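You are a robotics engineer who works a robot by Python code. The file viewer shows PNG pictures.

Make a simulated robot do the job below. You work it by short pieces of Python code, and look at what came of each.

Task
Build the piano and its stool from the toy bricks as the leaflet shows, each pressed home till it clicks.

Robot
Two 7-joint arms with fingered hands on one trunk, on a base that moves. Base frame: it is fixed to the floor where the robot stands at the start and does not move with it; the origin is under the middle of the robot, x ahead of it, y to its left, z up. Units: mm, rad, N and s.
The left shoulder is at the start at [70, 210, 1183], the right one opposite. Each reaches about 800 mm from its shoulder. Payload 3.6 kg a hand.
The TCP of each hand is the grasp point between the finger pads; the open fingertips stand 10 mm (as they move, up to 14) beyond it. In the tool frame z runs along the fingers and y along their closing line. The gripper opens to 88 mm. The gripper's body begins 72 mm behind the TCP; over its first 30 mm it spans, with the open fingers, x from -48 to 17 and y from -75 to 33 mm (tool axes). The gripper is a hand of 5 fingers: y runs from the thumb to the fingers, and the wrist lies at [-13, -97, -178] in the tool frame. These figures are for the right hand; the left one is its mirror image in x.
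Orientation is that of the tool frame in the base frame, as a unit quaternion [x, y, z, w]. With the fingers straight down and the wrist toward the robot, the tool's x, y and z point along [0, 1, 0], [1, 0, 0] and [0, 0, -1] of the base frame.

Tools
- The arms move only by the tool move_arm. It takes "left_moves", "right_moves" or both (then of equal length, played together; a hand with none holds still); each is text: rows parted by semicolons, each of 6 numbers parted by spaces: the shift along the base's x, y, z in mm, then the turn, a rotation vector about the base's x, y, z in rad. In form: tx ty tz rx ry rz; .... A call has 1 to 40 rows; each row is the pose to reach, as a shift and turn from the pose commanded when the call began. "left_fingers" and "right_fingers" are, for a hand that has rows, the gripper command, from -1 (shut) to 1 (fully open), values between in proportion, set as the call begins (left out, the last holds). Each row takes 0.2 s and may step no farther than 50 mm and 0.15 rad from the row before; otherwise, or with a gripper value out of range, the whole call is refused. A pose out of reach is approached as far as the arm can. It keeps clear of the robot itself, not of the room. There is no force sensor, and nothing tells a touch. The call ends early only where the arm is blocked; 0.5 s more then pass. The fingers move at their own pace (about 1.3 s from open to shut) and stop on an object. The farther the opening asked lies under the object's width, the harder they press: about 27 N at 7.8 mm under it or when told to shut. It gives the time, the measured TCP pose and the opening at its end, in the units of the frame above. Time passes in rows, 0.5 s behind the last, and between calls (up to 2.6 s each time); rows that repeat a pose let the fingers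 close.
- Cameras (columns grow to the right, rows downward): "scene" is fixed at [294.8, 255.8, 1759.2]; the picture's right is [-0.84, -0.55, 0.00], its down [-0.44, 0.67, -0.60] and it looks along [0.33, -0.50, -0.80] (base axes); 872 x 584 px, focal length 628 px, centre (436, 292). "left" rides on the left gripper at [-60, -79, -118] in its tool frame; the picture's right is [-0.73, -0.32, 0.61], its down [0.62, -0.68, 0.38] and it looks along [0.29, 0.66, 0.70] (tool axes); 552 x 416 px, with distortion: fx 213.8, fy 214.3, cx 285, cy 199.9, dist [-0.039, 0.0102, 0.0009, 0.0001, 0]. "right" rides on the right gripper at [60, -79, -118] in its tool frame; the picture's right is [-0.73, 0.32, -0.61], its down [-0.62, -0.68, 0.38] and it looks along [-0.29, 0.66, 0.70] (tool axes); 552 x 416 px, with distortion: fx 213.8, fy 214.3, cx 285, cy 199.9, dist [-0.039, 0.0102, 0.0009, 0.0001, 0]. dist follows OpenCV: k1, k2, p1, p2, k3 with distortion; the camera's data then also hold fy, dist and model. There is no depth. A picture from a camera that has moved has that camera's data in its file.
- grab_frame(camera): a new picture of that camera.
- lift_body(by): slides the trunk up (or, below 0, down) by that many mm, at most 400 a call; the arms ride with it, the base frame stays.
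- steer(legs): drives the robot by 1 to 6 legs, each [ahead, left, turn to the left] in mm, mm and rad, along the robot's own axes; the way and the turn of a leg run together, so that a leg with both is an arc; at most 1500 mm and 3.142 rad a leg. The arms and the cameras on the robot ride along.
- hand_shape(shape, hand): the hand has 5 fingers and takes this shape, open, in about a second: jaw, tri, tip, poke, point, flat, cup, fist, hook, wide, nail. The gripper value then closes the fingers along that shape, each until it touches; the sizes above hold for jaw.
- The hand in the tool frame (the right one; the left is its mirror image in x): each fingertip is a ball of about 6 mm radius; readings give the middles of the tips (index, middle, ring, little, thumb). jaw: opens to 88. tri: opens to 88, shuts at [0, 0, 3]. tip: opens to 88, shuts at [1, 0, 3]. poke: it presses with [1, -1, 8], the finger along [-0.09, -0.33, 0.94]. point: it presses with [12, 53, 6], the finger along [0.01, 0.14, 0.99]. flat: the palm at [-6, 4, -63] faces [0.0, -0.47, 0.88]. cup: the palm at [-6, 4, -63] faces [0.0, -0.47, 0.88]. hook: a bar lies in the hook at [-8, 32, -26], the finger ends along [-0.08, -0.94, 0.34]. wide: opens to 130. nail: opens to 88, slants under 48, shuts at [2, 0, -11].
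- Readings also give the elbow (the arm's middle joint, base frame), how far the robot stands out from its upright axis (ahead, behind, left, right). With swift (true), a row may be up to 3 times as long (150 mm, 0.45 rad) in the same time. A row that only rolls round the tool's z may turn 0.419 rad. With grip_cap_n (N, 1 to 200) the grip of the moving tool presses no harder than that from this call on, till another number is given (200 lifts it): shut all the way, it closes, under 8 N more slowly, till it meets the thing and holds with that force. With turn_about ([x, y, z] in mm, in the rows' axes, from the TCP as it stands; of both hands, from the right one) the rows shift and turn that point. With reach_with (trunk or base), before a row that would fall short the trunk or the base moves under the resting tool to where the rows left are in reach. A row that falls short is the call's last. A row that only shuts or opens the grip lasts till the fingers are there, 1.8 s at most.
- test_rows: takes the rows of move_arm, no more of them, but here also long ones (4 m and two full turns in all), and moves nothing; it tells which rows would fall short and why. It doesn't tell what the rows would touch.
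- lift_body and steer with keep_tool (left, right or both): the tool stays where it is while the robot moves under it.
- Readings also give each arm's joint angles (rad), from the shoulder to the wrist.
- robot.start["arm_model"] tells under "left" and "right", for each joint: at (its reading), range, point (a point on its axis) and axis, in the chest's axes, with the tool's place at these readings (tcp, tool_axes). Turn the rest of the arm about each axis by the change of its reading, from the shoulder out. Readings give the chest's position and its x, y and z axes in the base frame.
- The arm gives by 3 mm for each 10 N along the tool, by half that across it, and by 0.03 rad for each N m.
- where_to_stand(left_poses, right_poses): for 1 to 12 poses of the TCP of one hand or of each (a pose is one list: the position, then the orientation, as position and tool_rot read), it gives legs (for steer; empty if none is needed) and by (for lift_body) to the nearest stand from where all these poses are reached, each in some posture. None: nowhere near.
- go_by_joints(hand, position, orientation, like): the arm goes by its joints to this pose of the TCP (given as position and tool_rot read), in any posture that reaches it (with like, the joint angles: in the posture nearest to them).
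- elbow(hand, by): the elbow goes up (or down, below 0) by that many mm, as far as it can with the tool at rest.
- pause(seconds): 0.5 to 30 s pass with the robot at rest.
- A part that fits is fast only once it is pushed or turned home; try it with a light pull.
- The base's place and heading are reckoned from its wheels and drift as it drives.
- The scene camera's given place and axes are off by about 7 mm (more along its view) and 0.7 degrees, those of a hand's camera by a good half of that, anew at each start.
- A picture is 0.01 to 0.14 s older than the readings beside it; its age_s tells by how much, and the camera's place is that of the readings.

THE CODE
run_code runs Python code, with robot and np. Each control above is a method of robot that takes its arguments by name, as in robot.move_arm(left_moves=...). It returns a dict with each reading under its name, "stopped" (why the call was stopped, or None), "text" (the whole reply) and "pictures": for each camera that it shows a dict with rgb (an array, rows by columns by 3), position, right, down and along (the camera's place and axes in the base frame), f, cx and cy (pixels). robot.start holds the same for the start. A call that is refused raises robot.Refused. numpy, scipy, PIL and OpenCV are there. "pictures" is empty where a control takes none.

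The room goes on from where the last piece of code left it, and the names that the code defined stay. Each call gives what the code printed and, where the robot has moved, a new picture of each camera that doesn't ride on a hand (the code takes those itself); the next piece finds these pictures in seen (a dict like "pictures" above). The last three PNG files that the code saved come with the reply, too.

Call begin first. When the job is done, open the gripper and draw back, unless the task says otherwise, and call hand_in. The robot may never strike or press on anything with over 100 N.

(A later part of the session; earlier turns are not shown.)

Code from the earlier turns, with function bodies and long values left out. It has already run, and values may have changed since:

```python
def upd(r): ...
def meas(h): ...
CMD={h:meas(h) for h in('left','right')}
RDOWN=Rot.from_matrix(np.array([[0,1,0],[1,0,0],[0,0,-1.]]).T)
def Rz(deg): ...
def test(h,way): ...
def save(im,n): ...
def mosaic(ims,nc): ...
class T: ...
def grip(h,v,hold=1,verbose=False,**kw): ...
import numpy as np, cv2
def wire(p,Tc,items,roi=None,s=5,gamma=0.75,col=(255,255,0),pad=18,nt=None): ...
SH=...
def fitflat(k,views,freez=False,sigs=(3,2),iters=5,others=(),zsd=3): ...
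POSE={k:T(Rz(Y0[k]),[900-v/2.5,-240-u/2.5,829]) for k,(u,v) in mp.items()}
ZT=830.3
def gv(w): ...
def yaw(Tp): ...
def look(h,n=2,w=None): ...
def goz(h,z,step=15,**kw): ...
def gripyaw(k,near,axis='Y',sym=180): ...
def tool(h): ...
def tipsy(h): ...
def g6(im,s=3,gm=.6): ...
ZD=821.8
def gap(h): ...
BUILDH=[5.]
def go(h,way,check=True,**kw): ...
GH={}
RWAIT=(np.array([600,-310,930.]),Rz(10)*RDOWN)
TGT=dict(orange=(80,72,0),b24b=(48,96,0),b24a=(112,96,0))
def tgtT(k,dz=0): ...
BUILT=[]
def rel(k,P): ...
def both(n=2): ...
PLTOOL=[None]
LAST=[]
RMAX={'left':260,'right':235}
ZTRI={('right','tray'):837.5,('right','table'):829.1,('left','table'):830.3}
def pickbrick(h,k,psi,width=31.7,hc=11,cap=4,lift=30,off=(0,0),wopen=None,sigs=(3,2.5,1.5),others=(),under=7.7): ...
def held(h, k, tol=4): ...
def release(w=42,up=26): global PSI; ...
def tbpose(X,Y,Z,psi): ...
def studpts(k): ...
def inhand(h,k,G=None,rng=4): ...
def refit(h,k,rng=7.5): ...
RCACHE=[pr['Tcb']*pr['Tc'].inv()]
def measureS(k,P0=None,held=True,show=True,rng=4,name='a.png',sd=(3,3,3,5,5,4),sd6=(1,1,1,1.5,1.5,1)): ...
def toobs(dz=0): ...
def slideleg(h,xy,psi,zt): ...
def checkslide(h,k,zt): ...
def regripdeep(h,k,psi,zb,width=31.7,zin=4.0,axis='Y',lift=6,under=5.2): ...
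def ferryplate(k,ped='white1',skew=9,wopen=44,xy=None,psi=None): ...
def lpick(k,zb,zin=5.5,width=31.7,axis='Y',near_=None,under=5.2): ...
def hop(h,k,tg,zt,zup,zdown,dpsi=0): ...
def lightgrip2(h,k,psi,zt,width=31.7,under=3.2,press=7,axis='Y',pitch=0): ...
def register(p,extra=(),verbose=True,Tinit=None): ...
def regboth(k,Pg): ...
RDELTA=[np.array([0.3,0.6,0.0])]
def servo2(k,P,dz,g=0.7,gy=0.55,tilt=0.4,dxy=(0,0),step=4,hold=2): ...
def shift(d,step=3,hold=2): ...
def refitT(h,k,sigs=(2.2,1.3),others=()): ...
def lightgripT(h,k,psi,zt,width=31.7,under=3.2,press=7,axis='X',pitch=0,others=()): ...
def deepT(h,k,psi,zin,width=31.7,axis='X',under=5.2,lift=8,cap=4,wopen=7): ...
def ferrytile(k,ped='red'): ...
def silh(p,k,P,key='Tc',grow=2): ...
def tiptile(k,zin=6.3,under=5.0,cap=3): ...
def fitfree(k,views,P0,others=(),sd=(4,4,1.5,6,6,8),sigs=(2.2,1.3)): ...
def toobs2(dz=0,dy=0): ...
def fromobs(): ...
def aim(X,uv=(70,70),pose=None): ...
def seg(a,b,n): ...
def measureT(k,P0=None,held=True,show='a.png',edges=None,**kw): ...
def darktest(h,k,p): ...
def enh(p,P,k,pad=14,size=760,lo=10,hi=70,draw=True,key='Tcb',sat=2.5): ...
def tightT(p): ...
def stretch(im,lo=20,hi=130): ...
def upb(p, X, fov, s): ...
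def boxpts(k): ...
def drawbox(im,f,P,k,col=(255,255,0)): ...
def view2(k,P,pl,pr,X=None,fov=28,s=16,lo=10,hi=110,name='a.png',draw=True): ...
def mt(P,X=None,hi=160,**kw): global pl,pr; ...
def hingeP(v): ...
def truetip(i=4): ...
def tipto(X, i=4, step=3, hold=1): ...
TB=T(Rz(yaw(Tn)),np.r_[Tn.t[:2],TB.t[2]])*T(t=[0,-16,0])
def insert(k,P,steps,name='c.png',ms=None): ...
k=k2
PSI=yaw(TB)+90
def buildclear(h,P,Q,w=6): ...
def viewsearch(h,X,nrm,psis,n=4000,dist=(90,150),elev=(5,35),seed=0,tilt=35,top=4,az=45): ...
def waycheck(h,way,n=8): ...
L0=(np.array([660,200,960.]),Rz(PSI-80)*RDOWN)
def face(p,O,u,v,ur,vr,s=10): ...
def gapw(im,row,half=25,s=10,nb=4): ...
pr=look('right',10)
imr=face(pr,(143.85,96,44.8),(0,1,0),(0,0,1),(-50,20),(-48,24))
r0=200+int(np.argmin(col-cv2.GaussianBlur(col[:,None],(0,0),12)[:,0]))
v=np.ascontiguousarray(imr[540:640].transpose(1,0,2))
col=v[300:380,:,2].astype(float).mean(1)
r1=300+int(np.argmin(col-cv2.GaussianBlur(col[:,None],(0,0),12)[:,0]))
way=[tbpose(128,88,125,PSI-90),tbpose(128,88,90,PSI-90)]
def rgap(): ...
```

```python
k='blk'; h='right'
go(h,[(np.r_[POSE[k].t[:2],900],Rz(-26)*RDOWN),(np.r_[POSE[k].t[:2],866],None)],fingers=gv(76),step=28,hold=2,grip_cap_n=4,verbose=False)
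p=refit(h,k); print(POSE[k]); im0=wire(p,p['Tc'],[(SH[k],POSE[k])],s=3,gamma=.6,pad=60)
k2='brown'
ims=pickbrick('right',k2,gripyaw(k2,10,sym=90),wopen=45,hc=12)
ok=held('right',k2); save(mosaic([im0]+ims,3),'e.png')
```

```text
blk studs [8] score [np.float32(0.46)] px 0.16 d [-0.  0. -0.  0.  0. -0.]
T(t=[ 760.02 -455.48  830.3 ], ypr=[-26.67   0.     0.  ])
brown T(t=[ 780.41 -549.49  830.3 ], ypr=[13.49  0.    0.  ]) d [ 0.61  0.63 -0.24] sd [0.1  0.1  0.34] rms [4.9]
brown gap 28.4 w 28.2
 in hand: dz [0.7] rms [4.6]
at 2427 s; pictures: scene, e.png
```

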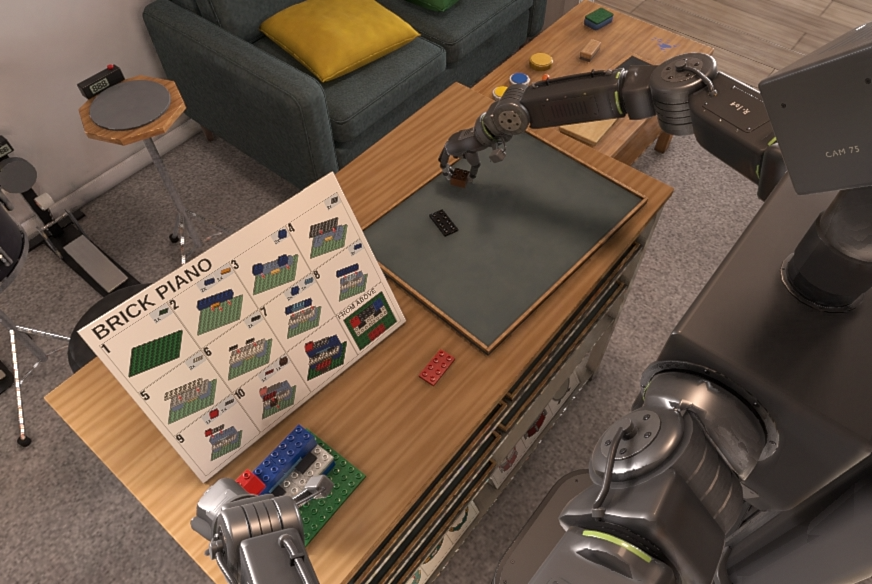

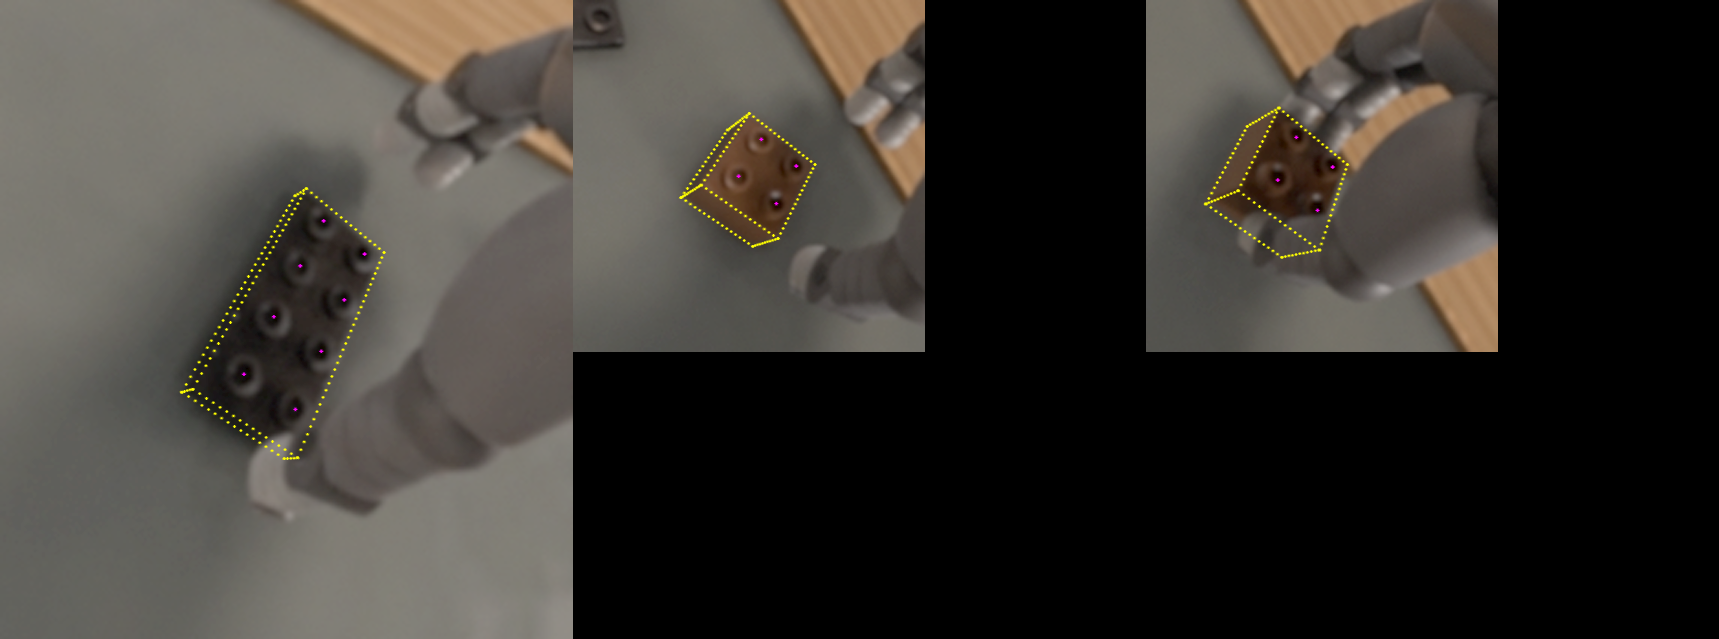

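```python
yb=yaw(POSE['blk']); xy=POSE['blk'].t[:2]+Rz(yb).apply([0,-45,0])[:2]; ps=yb+25; z0=ZTRI['right','tray']+12-6
go(h,[(np.r_[xy,CMD[h][0][2]],Rz(ps)*RDOWN),(np.r_[xy,z0+8],None)],step=14,astep=0.08,verbose=False); goz(h,z0+0.3,step=4,hold=1,verbose=False)
Pn=tool(h)*GH[h]; POSE[k2]=T(Rz(yaw(Pn)),np.r_[Pn.t[:2],ZT]); grip(h,gv(42),hold=3); goz(h,z0+36,step=10,hold=1,verbose=False)
go(h,[(np.r_[POSE['blk'].t[:2]*0.5+xy*0.5-[5,10],882],Rz(yb)*RDOWN)],fingers=gv(77),hold=3,verbose=False)
p=look(h); fitflat(k2,[p],sigs=(2.5,1.5),others=['blk']); p=refit(h,'blk'); print(POSE[k2],POSE['blk'],(POSE['blk'].inv()*POSE[k2]))
save(wire(p,p['Tc'],[(SH[n],POSE[n]) for n in('blk','brown')],s=3,gamma=.6,pad=60),'c.png')
```

```text
brown T(t=[ 739.37 -495.21  830.3 ], ypr=[1.28 0.   0.  ]) d [-0.45  0.49  2.95] sd [0.14 0.13 0.41] rms [4.3]
blk studs [8] score [np.float32(0.38)] px 0.32 d [-0.  0. -0.  0. -0. -0.]
T(t=[ 739.37 -495.21  830.3 ], ypr=[1.28 0.   0.  ]) T(t=[ 758.97 -456.43  830.3 ], ypr=[-27.78   0.     0.  ]) T(t=[  0.73 -43.44   0.  ], ypr=[29.06  0.    0.  ])
at 2435 s; pictures: scene, c.png
```

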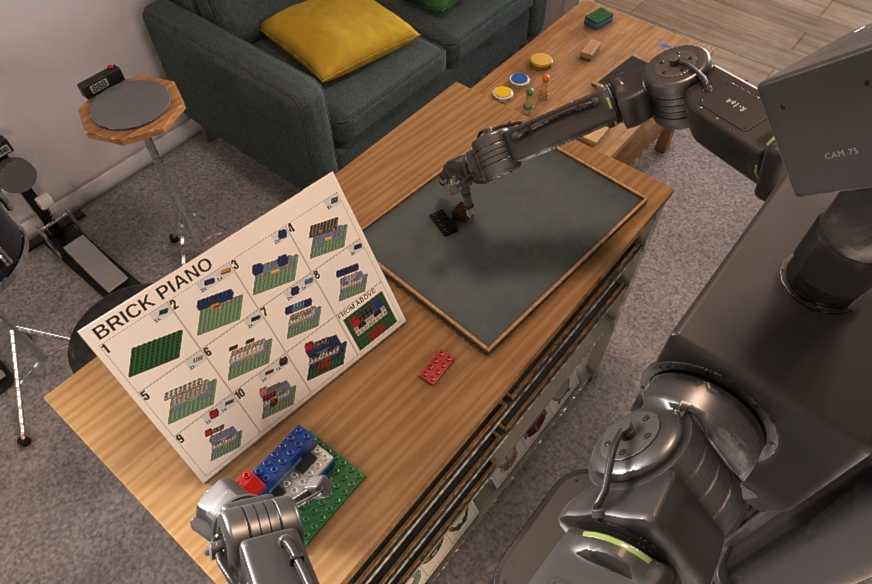

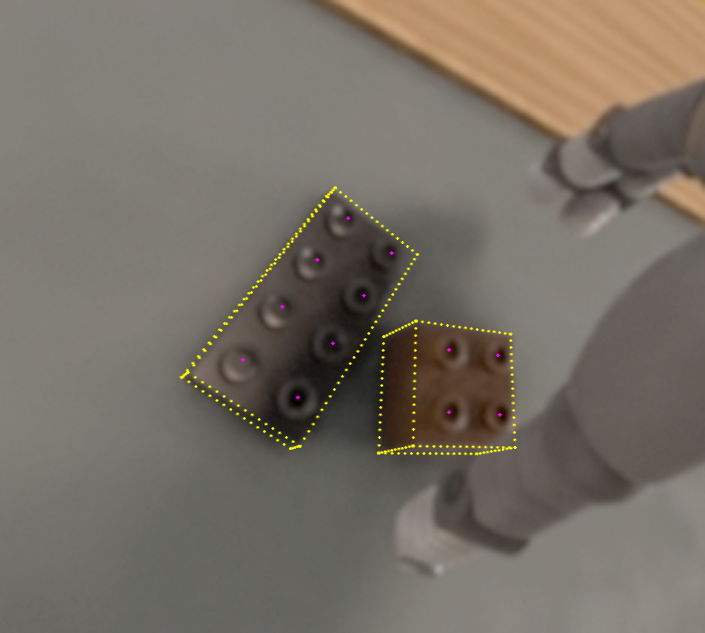

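```python
k='blk'; zt=837.8
lightgrip2(h,k,yb,zt,width=63.7,axis='X')
Q=CMD[h][1]; tg=POSE['brown'].t[:2]-Q.apply(GH[h].t)[:2]; P0_=CMD[h][0].copy(); zup=zt+0.8+28.5; zdown=zt+0.8+23.6+0.6
gp=gap(h); print('gap',gp)
if 58<gp<66:
    go(h,[(np.r_[P0_[:2],zt+4],None),(np.r_[P0_[:2],zup-3],None),(np.r_[0.8*P0_[:2]+0.2*tg,zup],None),(np.r_[tg,zup],None),(np.r_[tg,zdown],None)],step=12,hold=1,verbose=False)
    print(tipsy(h),meas(h)[0]-CMD[h][0]); G,p=inhand(h,k)
    save(wire(p,p['Tc'],[(SH[k],tool(h)*G),(SH['brown'],POSE['brown'])],s=3,gamma=.6,pad=70),'e.png')
```

```text
blk studs [8] score [np.float32(0.39)] px 0.41 d [-0.  0. -0. -0. -0.  0.]
down err [-1.28  0.15  0.6 ]
w 60.1 idx [ 6.4 36.4  3.3] mid [-6.7 34.7  2.4] th [  0.  -38.3   2.3] 837.0
gap 61.2
w 60.1 idx [ 6.4 36.4  3.3] mid [-6.7 36.3  2.6] th [  0.  -38.3   2.3] [-1.    1.08  0.8 ]
t  in tool [-0.75  0.61  8.82] world T(t=[ 740.1  -496.42  853.98], ypr=[-27.04  -0.1    3.17]) | w 60.1 idx [ 6.4 36.4  3.3] mid [-6.7 36.3  2.6] th [  0.  -38.3   2.3]
at 2444 s; pictures: scene, e.png
```

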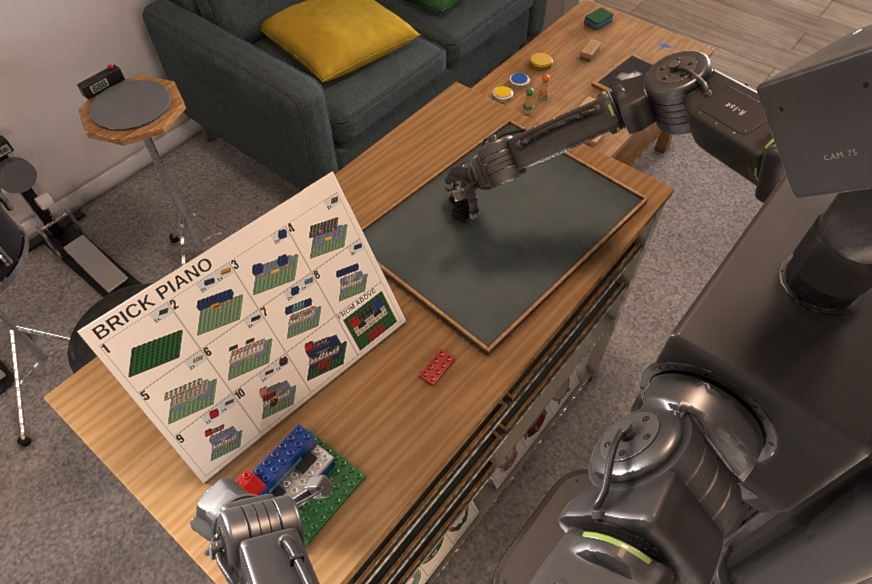

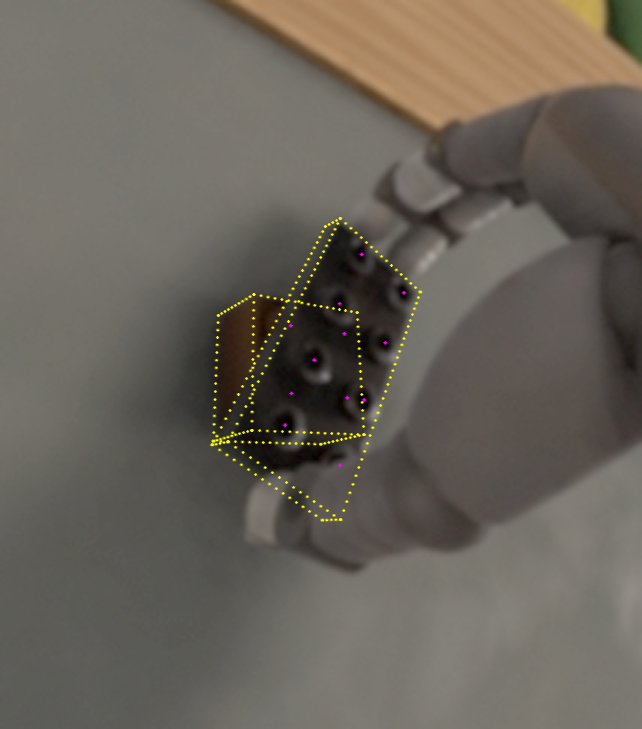

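```python
POSE[k]=T(Rz(-27.0),np.array([740.1,-496.4,853.9]))
goz(h,CMD[h][0][2]-0.8,step=1,hold=1,verbose=False); grip(h,gv(77),hold=3)
ok=regripdeep(h,k,-27,853.9,width=63.7,zin=4.2,axis='X',lift=8); print(ok,GH[h])
```

```text
blk studs [8] score [np.float32(0.44)] px 0.17 d [ 0. -0.  0. -0. -0.  0.]
t  in tool [-1.7   1.42  5.83] world T(t=[ 739.86 -497.72  860.27], ypr=[-27.01   0.41  -0.71]) | w 60.3 idx [ 7.  35.7  2.9] mid [-7.  35.5  2.9] th [  0.8 -36.6   3.1]
True T(t=[-1.7   1.42  5.83], ypr=[ 90.02  -0.41 179.29])
at 2454 s; pictures: scene, e.png
```

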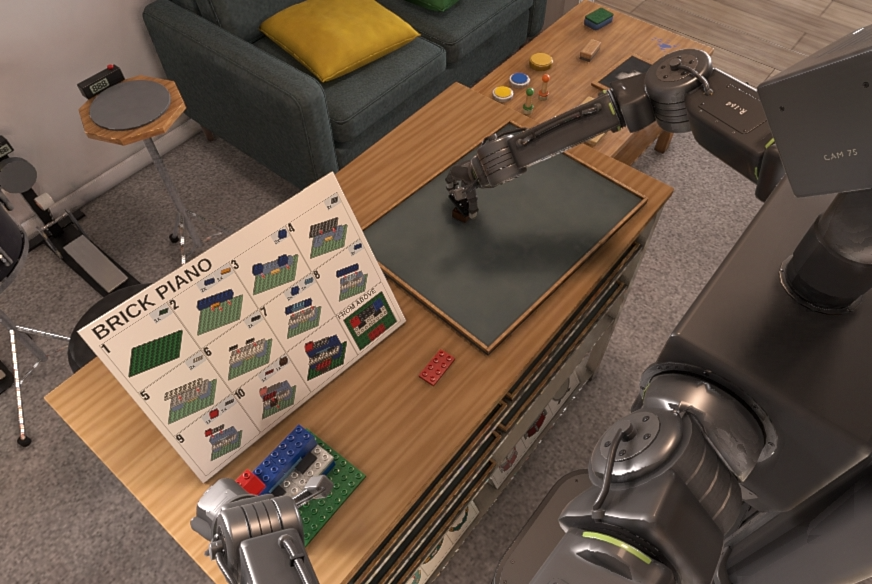

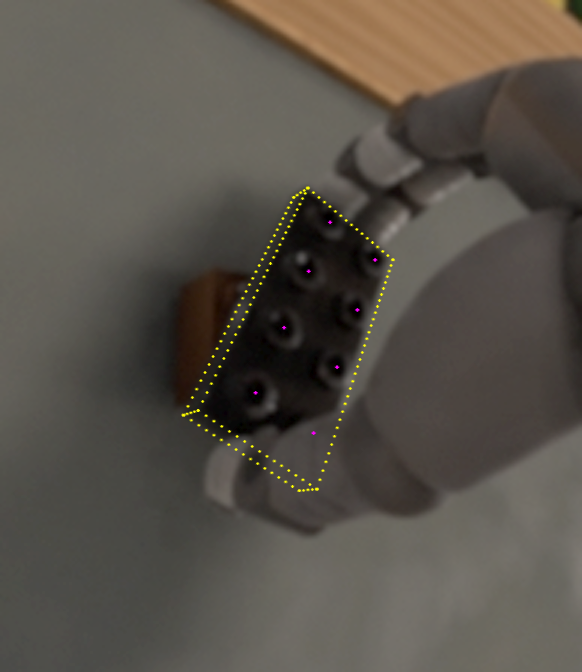

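```python
ps=79; Q=Rz(ps)*RDOWN; c=POSE['red'].t[:2].copy(); zb=ZD+6.4+4.6; xy=c-Q.apply(GH[h].t*[1,1,0])[:2]*0.5
way=[(np.r_[CMD[h][0][:2],869],None),((680,-440,866),Rz(5)*RDOWN),((610,-330,860),Rz(55)*RDOWN),(np.r_[xy,860],Q),(np.r_[xy,zb+22],None)]
print(waycheck(h,way)); t=test(h,way); print(t[:100])
if t.startswith('every'):
    go(h,way,step=14,astep=0.08,hold=1,verbose=False)
    G,p=inhand(h,k); GH[h]=G
    save(wire(p,p['Tc'],[(SH[k],tool(h)*G),(SH['red'],POSE['red'])],s=3,gamma=.6,pad=70),'c.png')
```

```text
[ 31.  25. 169.  19. 296.]
every row is in reach
right fingertips at the last pose, as now bent (base frame): [[590.0, -140.0, 
t  in tool [ 0.65 -2.23  0.82] world T(t=[ 590.04 -177.65  853.98], ypr=[78.49  2.97 -1.43]) | w 58.6 idx [ 7.  35.7  2.9] mid [-7.7 36.4  3.3] th [  0.9 -38.1   2.4]
at 2460 s; pictures: scene, c.png
```

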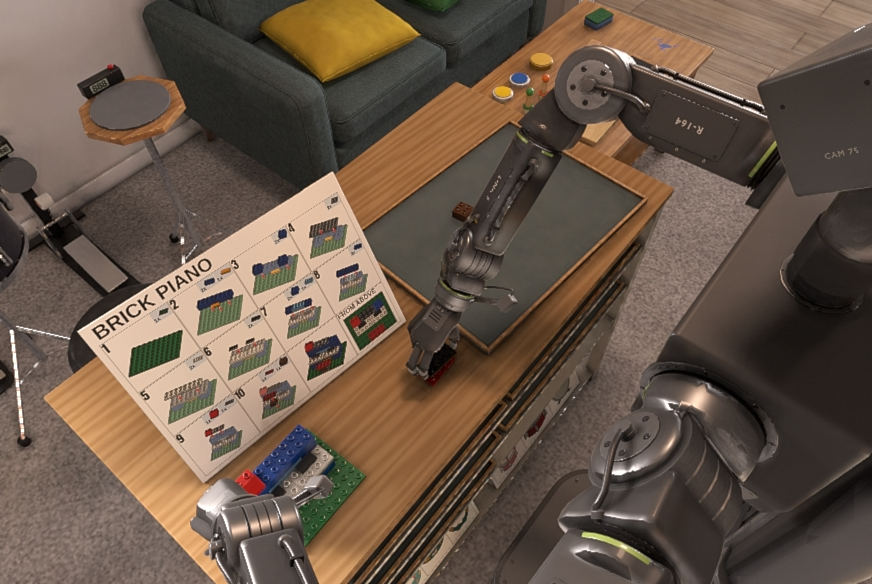

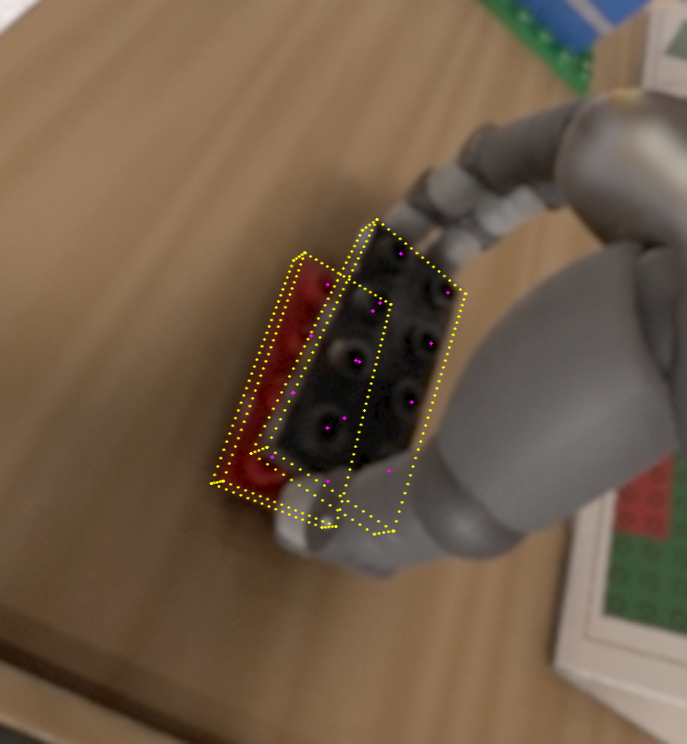

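```python
goz(h,zb+9,step=4,verbose=False); goz(h,zb+4.8,step=2,hold=1); grip(h,gv(75),hold=3); POSE[k]=T(Rz(79),np.r_[c,zb])
goz(h,zb+30,step=8,hold=1,verbose=False); p=refit(h,k); print(POSE[k])
save(wire(p,p['Tc'],[(SH[k],POSE[k]),(SH['red'],POSE['red'])],s=3,gamma=.6,pad=60),'d.png')
go('right',[(np.r_[CMD['right'][0][:2],900],None),RWAIT],step=30,verbose=False)
```

```text
right at [ 590.5 -174.7  837.8] err [-0.61  0.89  0.2 ] rot err [ 0.1  -0.13 -0.02] w 58.6 t 2462.4
blk studs [7] score [np.float32(0.36)] px 0.21 d [ 0. -0.  0. -0. -0.  0.]
T(t=[ 591.43 -176.    832.8 ], ypr=[80.1  0.   0. ])
at 2469 s; pictures: scene, d.png
```

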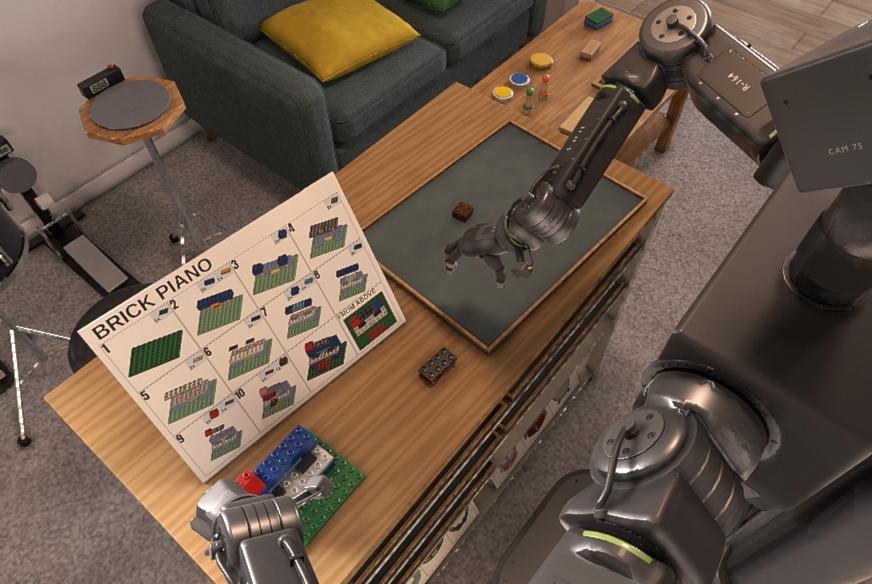

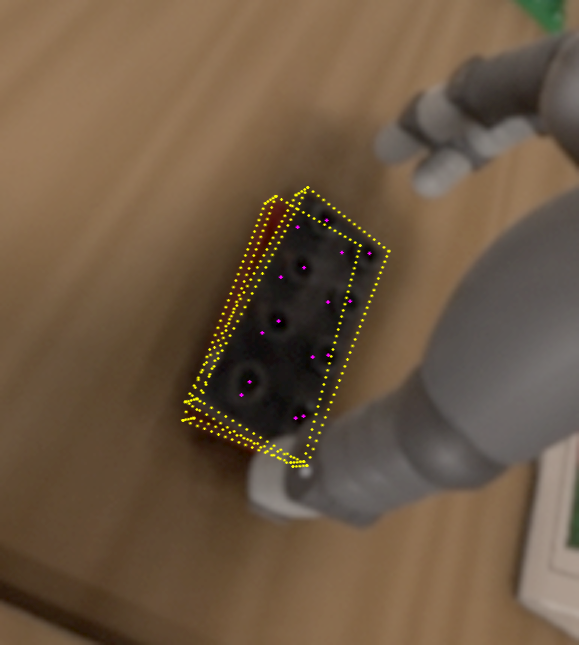

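```python
ok=lpick(k,832.8); print(ok,GH['left'])
```

```text
blk studs [6] score [np.float32(0.47)] px 0.13 d [ 0. -0.  0. -0.  0. -0.]
t  in tool [-0.   -0.89  4.91] world T(t=[ 589.4  -178.14  843.39], ypr=[79.89  1.76 -0.82]) | w 29.7 idx [-6.9 20.1  4. ] mid [ 7.  20.5  3.6] th [ -0.3 -21.1   1.9]
True T(t=[-0.   -0.89  4.91], ypr=[  0.25  -1.76 179.18])
at 2479 s; pictures: scene, e.png
```

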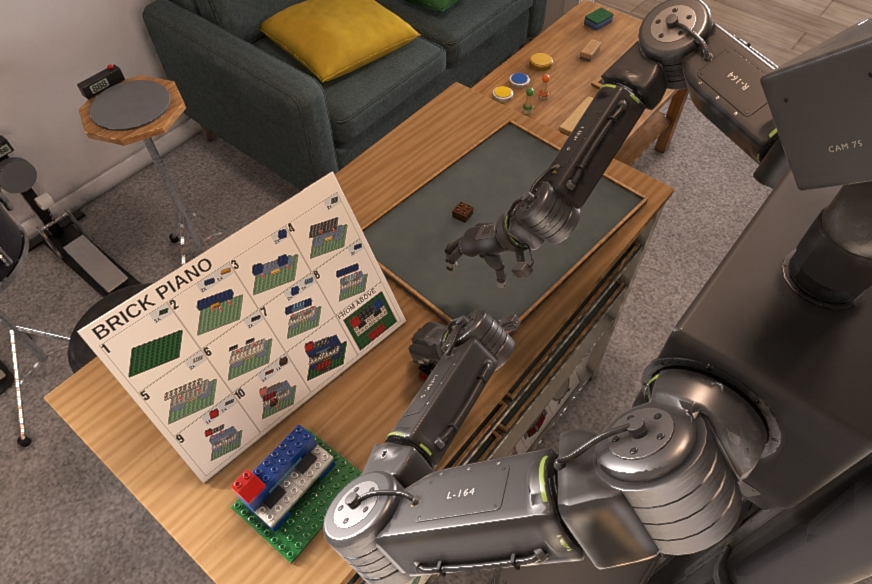

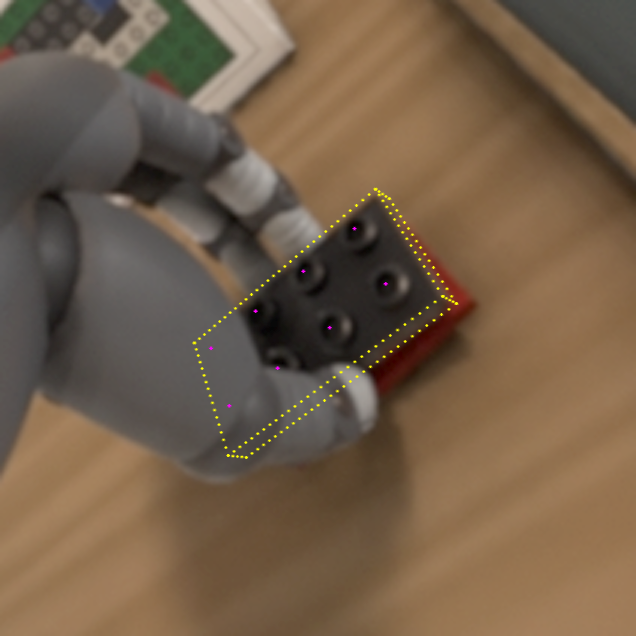

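```python
def carry2(k,dz,dxy,psi,zc,step=16):
    best=None
    for a in(0,180):
        Tt=TB*T(t=[dxy[0],dxy[1],0])*tgtT(k,dz)*T(Rz(a))*GH['left'].inv(); d=(Tt.q*(Rz(psi)*RDOWN).inv()).magnitude()
        if best is None or d<best[0]: best=(d,Tt,a)
    _,Tt,a=best; GH['left']=GH['left']*T(Rz(-a))
    go('left',[(np.r_[CMD['left'][0][:2],zc],None),(np.r_[Tt.t[:2],zc],Tt.q),(Tt.t,None)],step=step,astep=0.07,hold=1,verbose=False)
carry2(k,14,(5.5,0),PSI,925); toobs(58)
P=measureS(k,name='b.png')
```

```text
blk studs [ 6.79  1.58 13.92  0.57 -2.84 -1.07] render [ 6.65  1.02 13.58 -2.73 -2.63 -0.48] studs at that z [ 6.65  0.82 -0.16] n 51 0 cmd-true [-0.48 -1.6   0.16]
at 2490 s; pictures: scene, b.png
```

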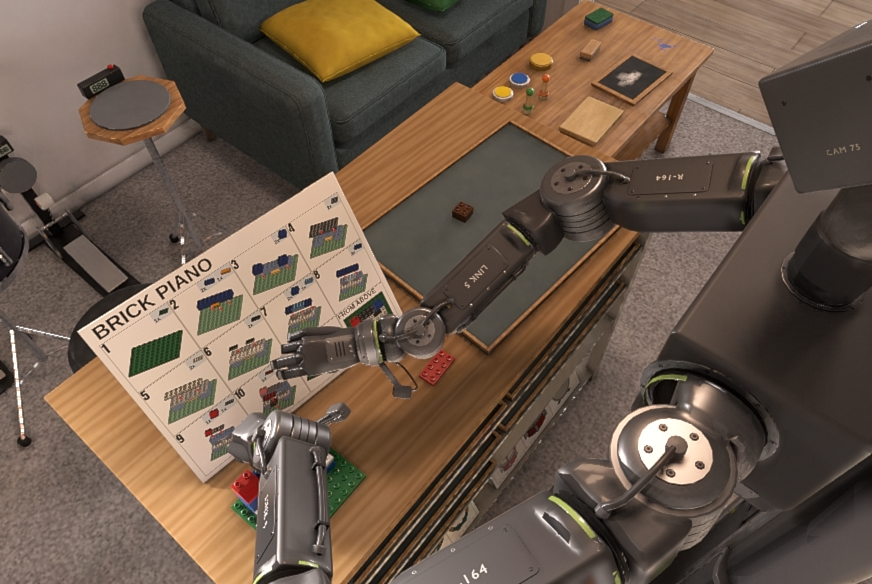

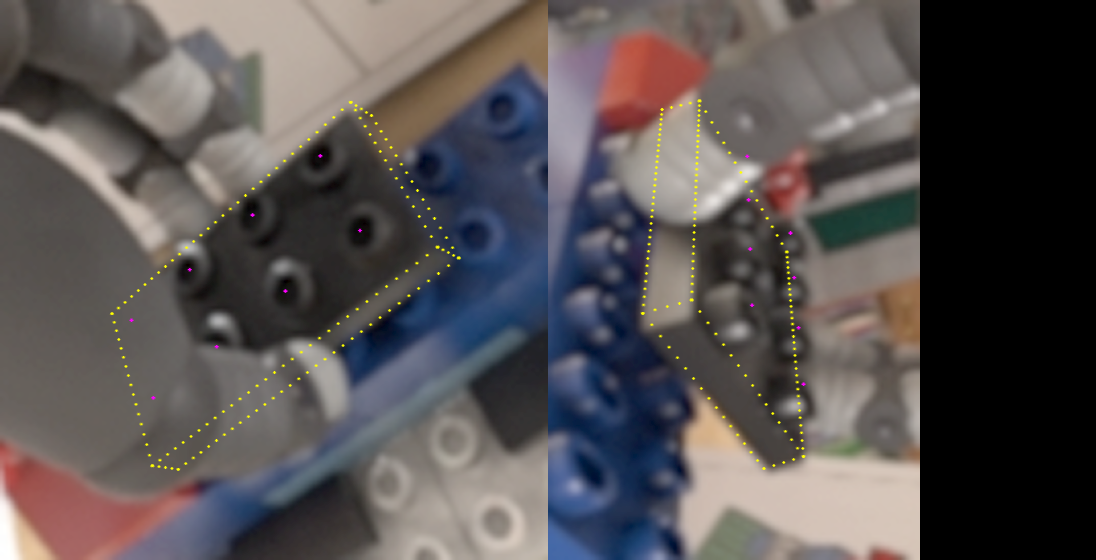

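```python
pl,pr=LAST
im=wire(pr,pr['Tcb'],[(SH[n],tgtT(n)) for n in('b24d','b22d','white2','slope','t2')],roi=(0,0,300,230),s=4,gamma=.65); save(im,'c.png'); print(RDELTA,RMAX)
```

```text
[array([0.6 , 0.26, 0.26])] {'left': 260, 'right': 235}
at 2490 s; pictures: c.png
```

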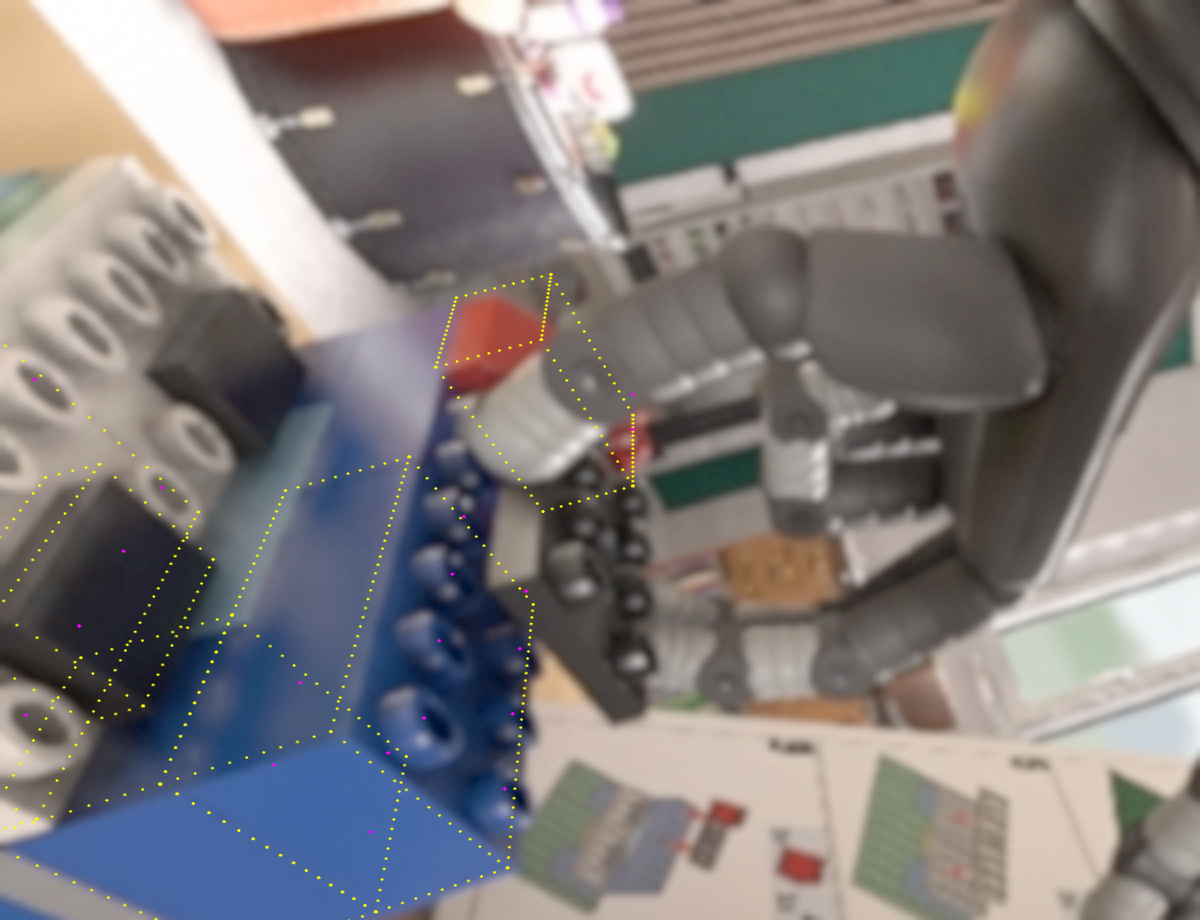

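```python
def rreset(k,Pg):
    pl,pr=both(); ex=[(SH[k],Pg)]; register(pl,ex,verbose=False)
    Tn=pl['Tc']*pl['Tcb'].inv(); c=np.array([80,64,0.]); cw=Tn(c); cw[2]=TB.t[2]; Tn=T(Rz(yaw(Tn)),cw-Rz(yaw(Tn)).apply(c)); T0=Tn.inv()*pr['Tc']; best=None
    for d in [(0,0,0)]+[(0,a,b) for a in(-3,0,3) for b in(-2,0,2) if a or b]:
        register(pr,ex,verbose=False,Tinit=T(t=d)*T0); n=len(pr['obs']); c=np.array(TGT[k],float); dl=(pr['Tcb']*T0.inv())(c)-c; print(d,n,dl)
        if best is None or n>best[0]: best=(n,dl)
    RDELTA[0]=best[1]
rreset(k,P)
P=measureS(k,name='a.png')
```

```text
(0, 0, 0) 11 [-1.57  0.02 -1.27]
(0, -3, -2) 0 [ 0. -3. -2.]
(0, -3, 0) 12 [-0.73 -0.34 -0.73]
(0, -3, 2) 0 [ 0. -3.  2.]
(0, 0, -2) 12 [-1.12 -0.2  -0.94]
(0, 0, 2) 0 [0. 0. 2.]
(0, 3, -2) 1 [ 0.  3. -2.]
(0, 3, 0) 0 [ 0.  3. -0.]
(0, 3, 2) 3 [0.83 4.35 3.24]
blk studs [ 7.02  1.32 14.03  0.16 -3.41 -1.18] render [ 5.5   1.29 12.99 -1.66 -0.71  0.17] studs at that z [5.71 1.55 0.43] n 51 10 cmd-true [-0.47 -1.58  0.13]
at 2490 s; pictures: a.png
```

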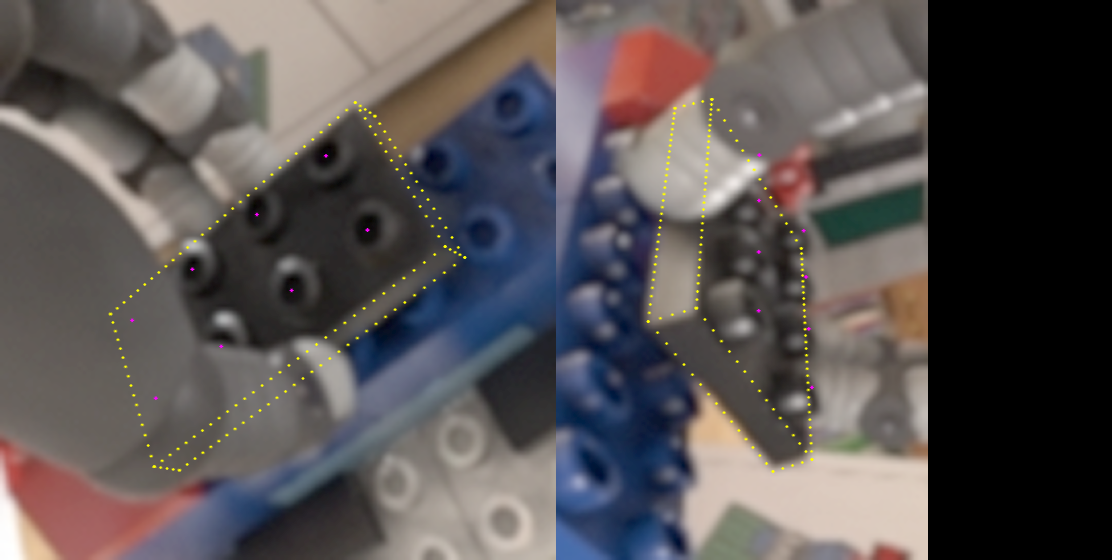

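```python
P,ok=insert(k,P,[(9.5,(2.8,0)),(6.3,(1.3,0))]); print(ok)
```

```text
blk studs [ 4.16 -1.11 11.35 -0.26 -2.06 -0.94] render [ 2.92 -0.82 10.18 -1.07 -0.16  0.45] studs at that z [ 3.05 -0.52  0.09] n 51 9 cmd-true [-0.12 -1.16 -0.21]
blk studs [ 2.97 -0.74  6.98 -0.38 -0.86 -0.54] render [ 2.22 -0.77  6.37 -0.75  0.15  0.74] studs at that z [ 2.41 -0.39  0.  ] n 50 9 cmd-true [-0.91 -0.64 -0.44]
blk studs [ 0.6  -0.67  6.23  0.09 -0.22 -0.07] render [-0.29 -0.52  5.3  -0.16  0.3   1.04] studs at that z [ 0.07 -0.13  0.28] n 51 9 cmd-true [-0.5  -0.04 -0.42]
code6:8: RuntimeWarning: overflow encountered in cast
  mx=(K[0,0]*xd+K[0,2]).astype(np.float32); my=(K[1,1]*yd+K[1,2]).astype(np.float32)
blk studs [ 0.91 -0.4   5.86 -0.6  -1.68 -1.1 ] render [-0.11 -0.37  4.77 -1.46 -0.77  0.25] studs at that z [ 0.16  0.06 -0.35] n 51 9 cmd-true [-0.18 -0.48 -1.3 ]
True
at 2494 s; pictures: scene, c.png
```

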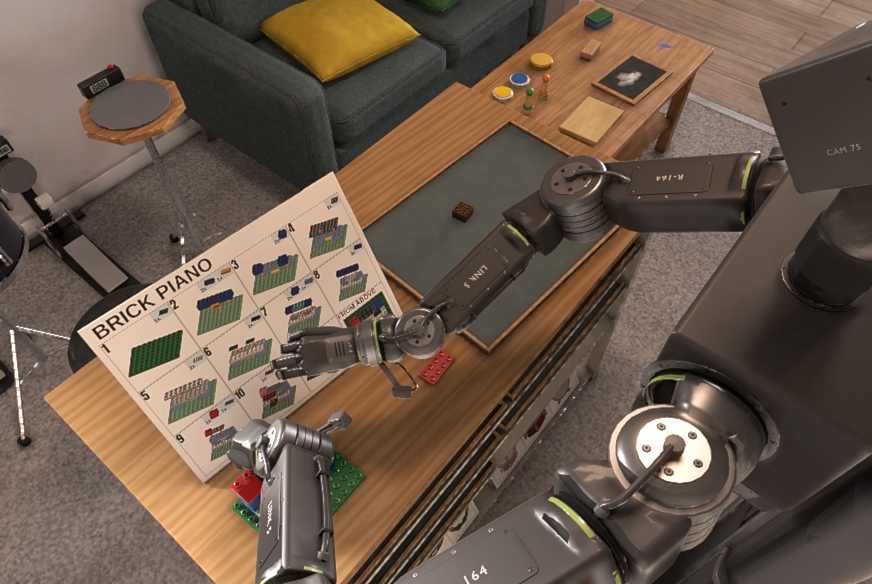

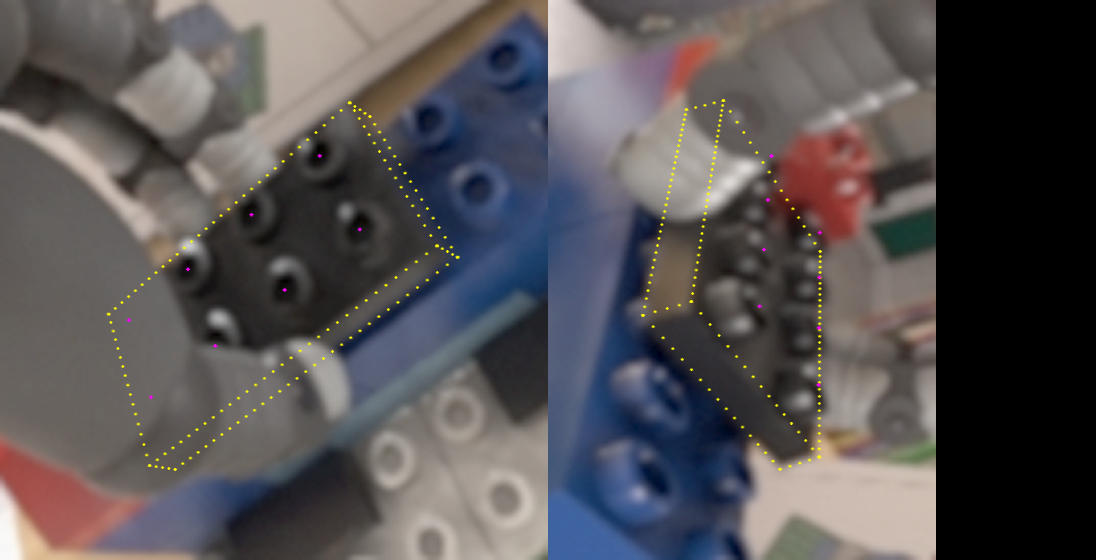

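```python
shift([0,0.1,-1.1],step=1); P=measureS(k,show=False); print(PLTOOL[0].t)
pl,pr=LAST; p=look('right',6); p['Tcb']=pr['Tcb']
im,f=upb(p,[106,94,68],30,15); im=g6(im,1); im2=drawbox(drawbox(im.copy(),f,tgtT(k,3.5),k),f,tgtT('b24d'),'b24d',(0,255,0)); save(mosaic([im,im2],2),'d.png')
```

```text
blk studs [ 1.38 -0.96  6.08 -1.3  -2.25 -1.13] render [ 0.17 -0.71  4.9  -1.93 -0.93  0.32] studs at that z [ 0.44 -0.33 -0.31] n 50 9 cmd-true [-0.51  0.02 -2.04]
[80.28 96.66 73.66]
at 2495 s; pictures: scene, d.png
```

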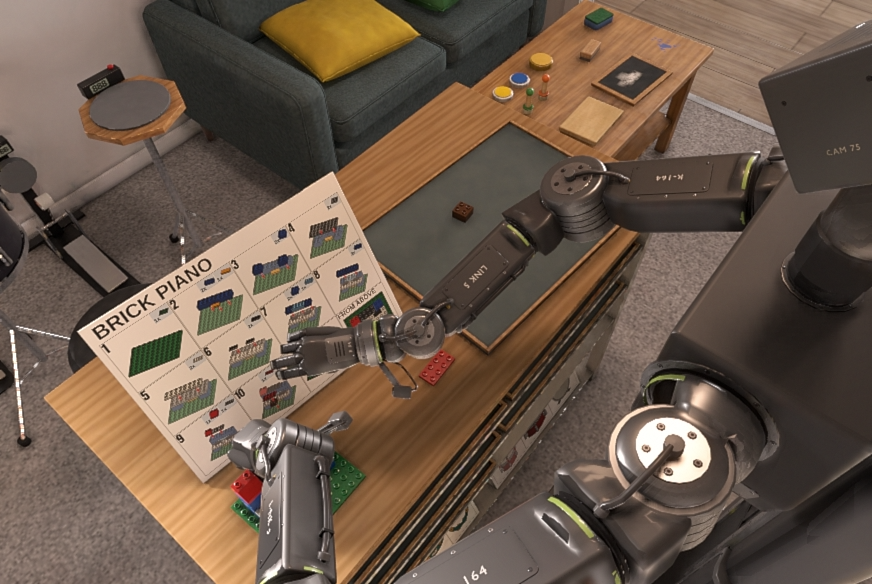

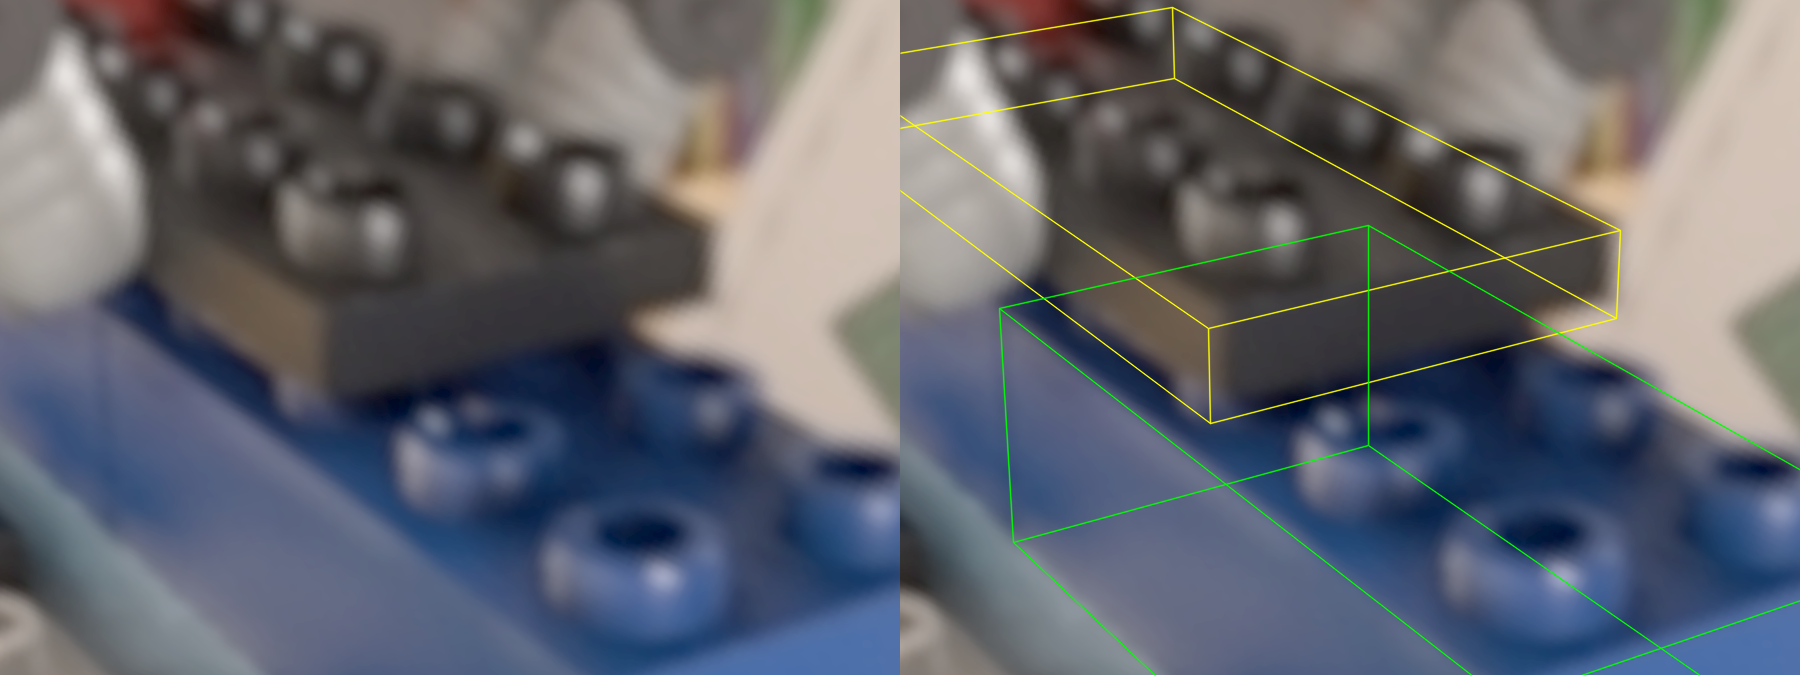

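```python
shift([0,0,1.0],step=1,hold=1)
release(42,22)
P=measureS(k,P0=tgtT(k,4.2),held=False,name='a.png',sd=(1.5,1.5,.7,1.5,1,2)); print(rel(k,P))
pl,pr=LAST; p=look('right',6); p['Tcb']=pr['Tcb']
im,f=upb(p,[106,94,68],30,15); im=g6(im,1); im2=drawbox(drawbox(im.copy(),f,tgtT(k,3.5),k),f,tgtT('b24d'),'b24d',(0,255,0)); save(mosaic([im,im2],2),'c.png')
```

```text
blk studs [-0.72  0.8   4.33 -0.12  0.25  0.44] render [-0.53  0.06  4.49 -2.17 -0.34 -0.03] studs at that z [-0.54  0.3   0.39] n 51 9 cmd-true [-0.13 -0.53  0.08]
[-0.54  0.18  4.48 -2.17 -0.33  0.18]
at 2499 s; pictures: scene, a.png, c.png
```

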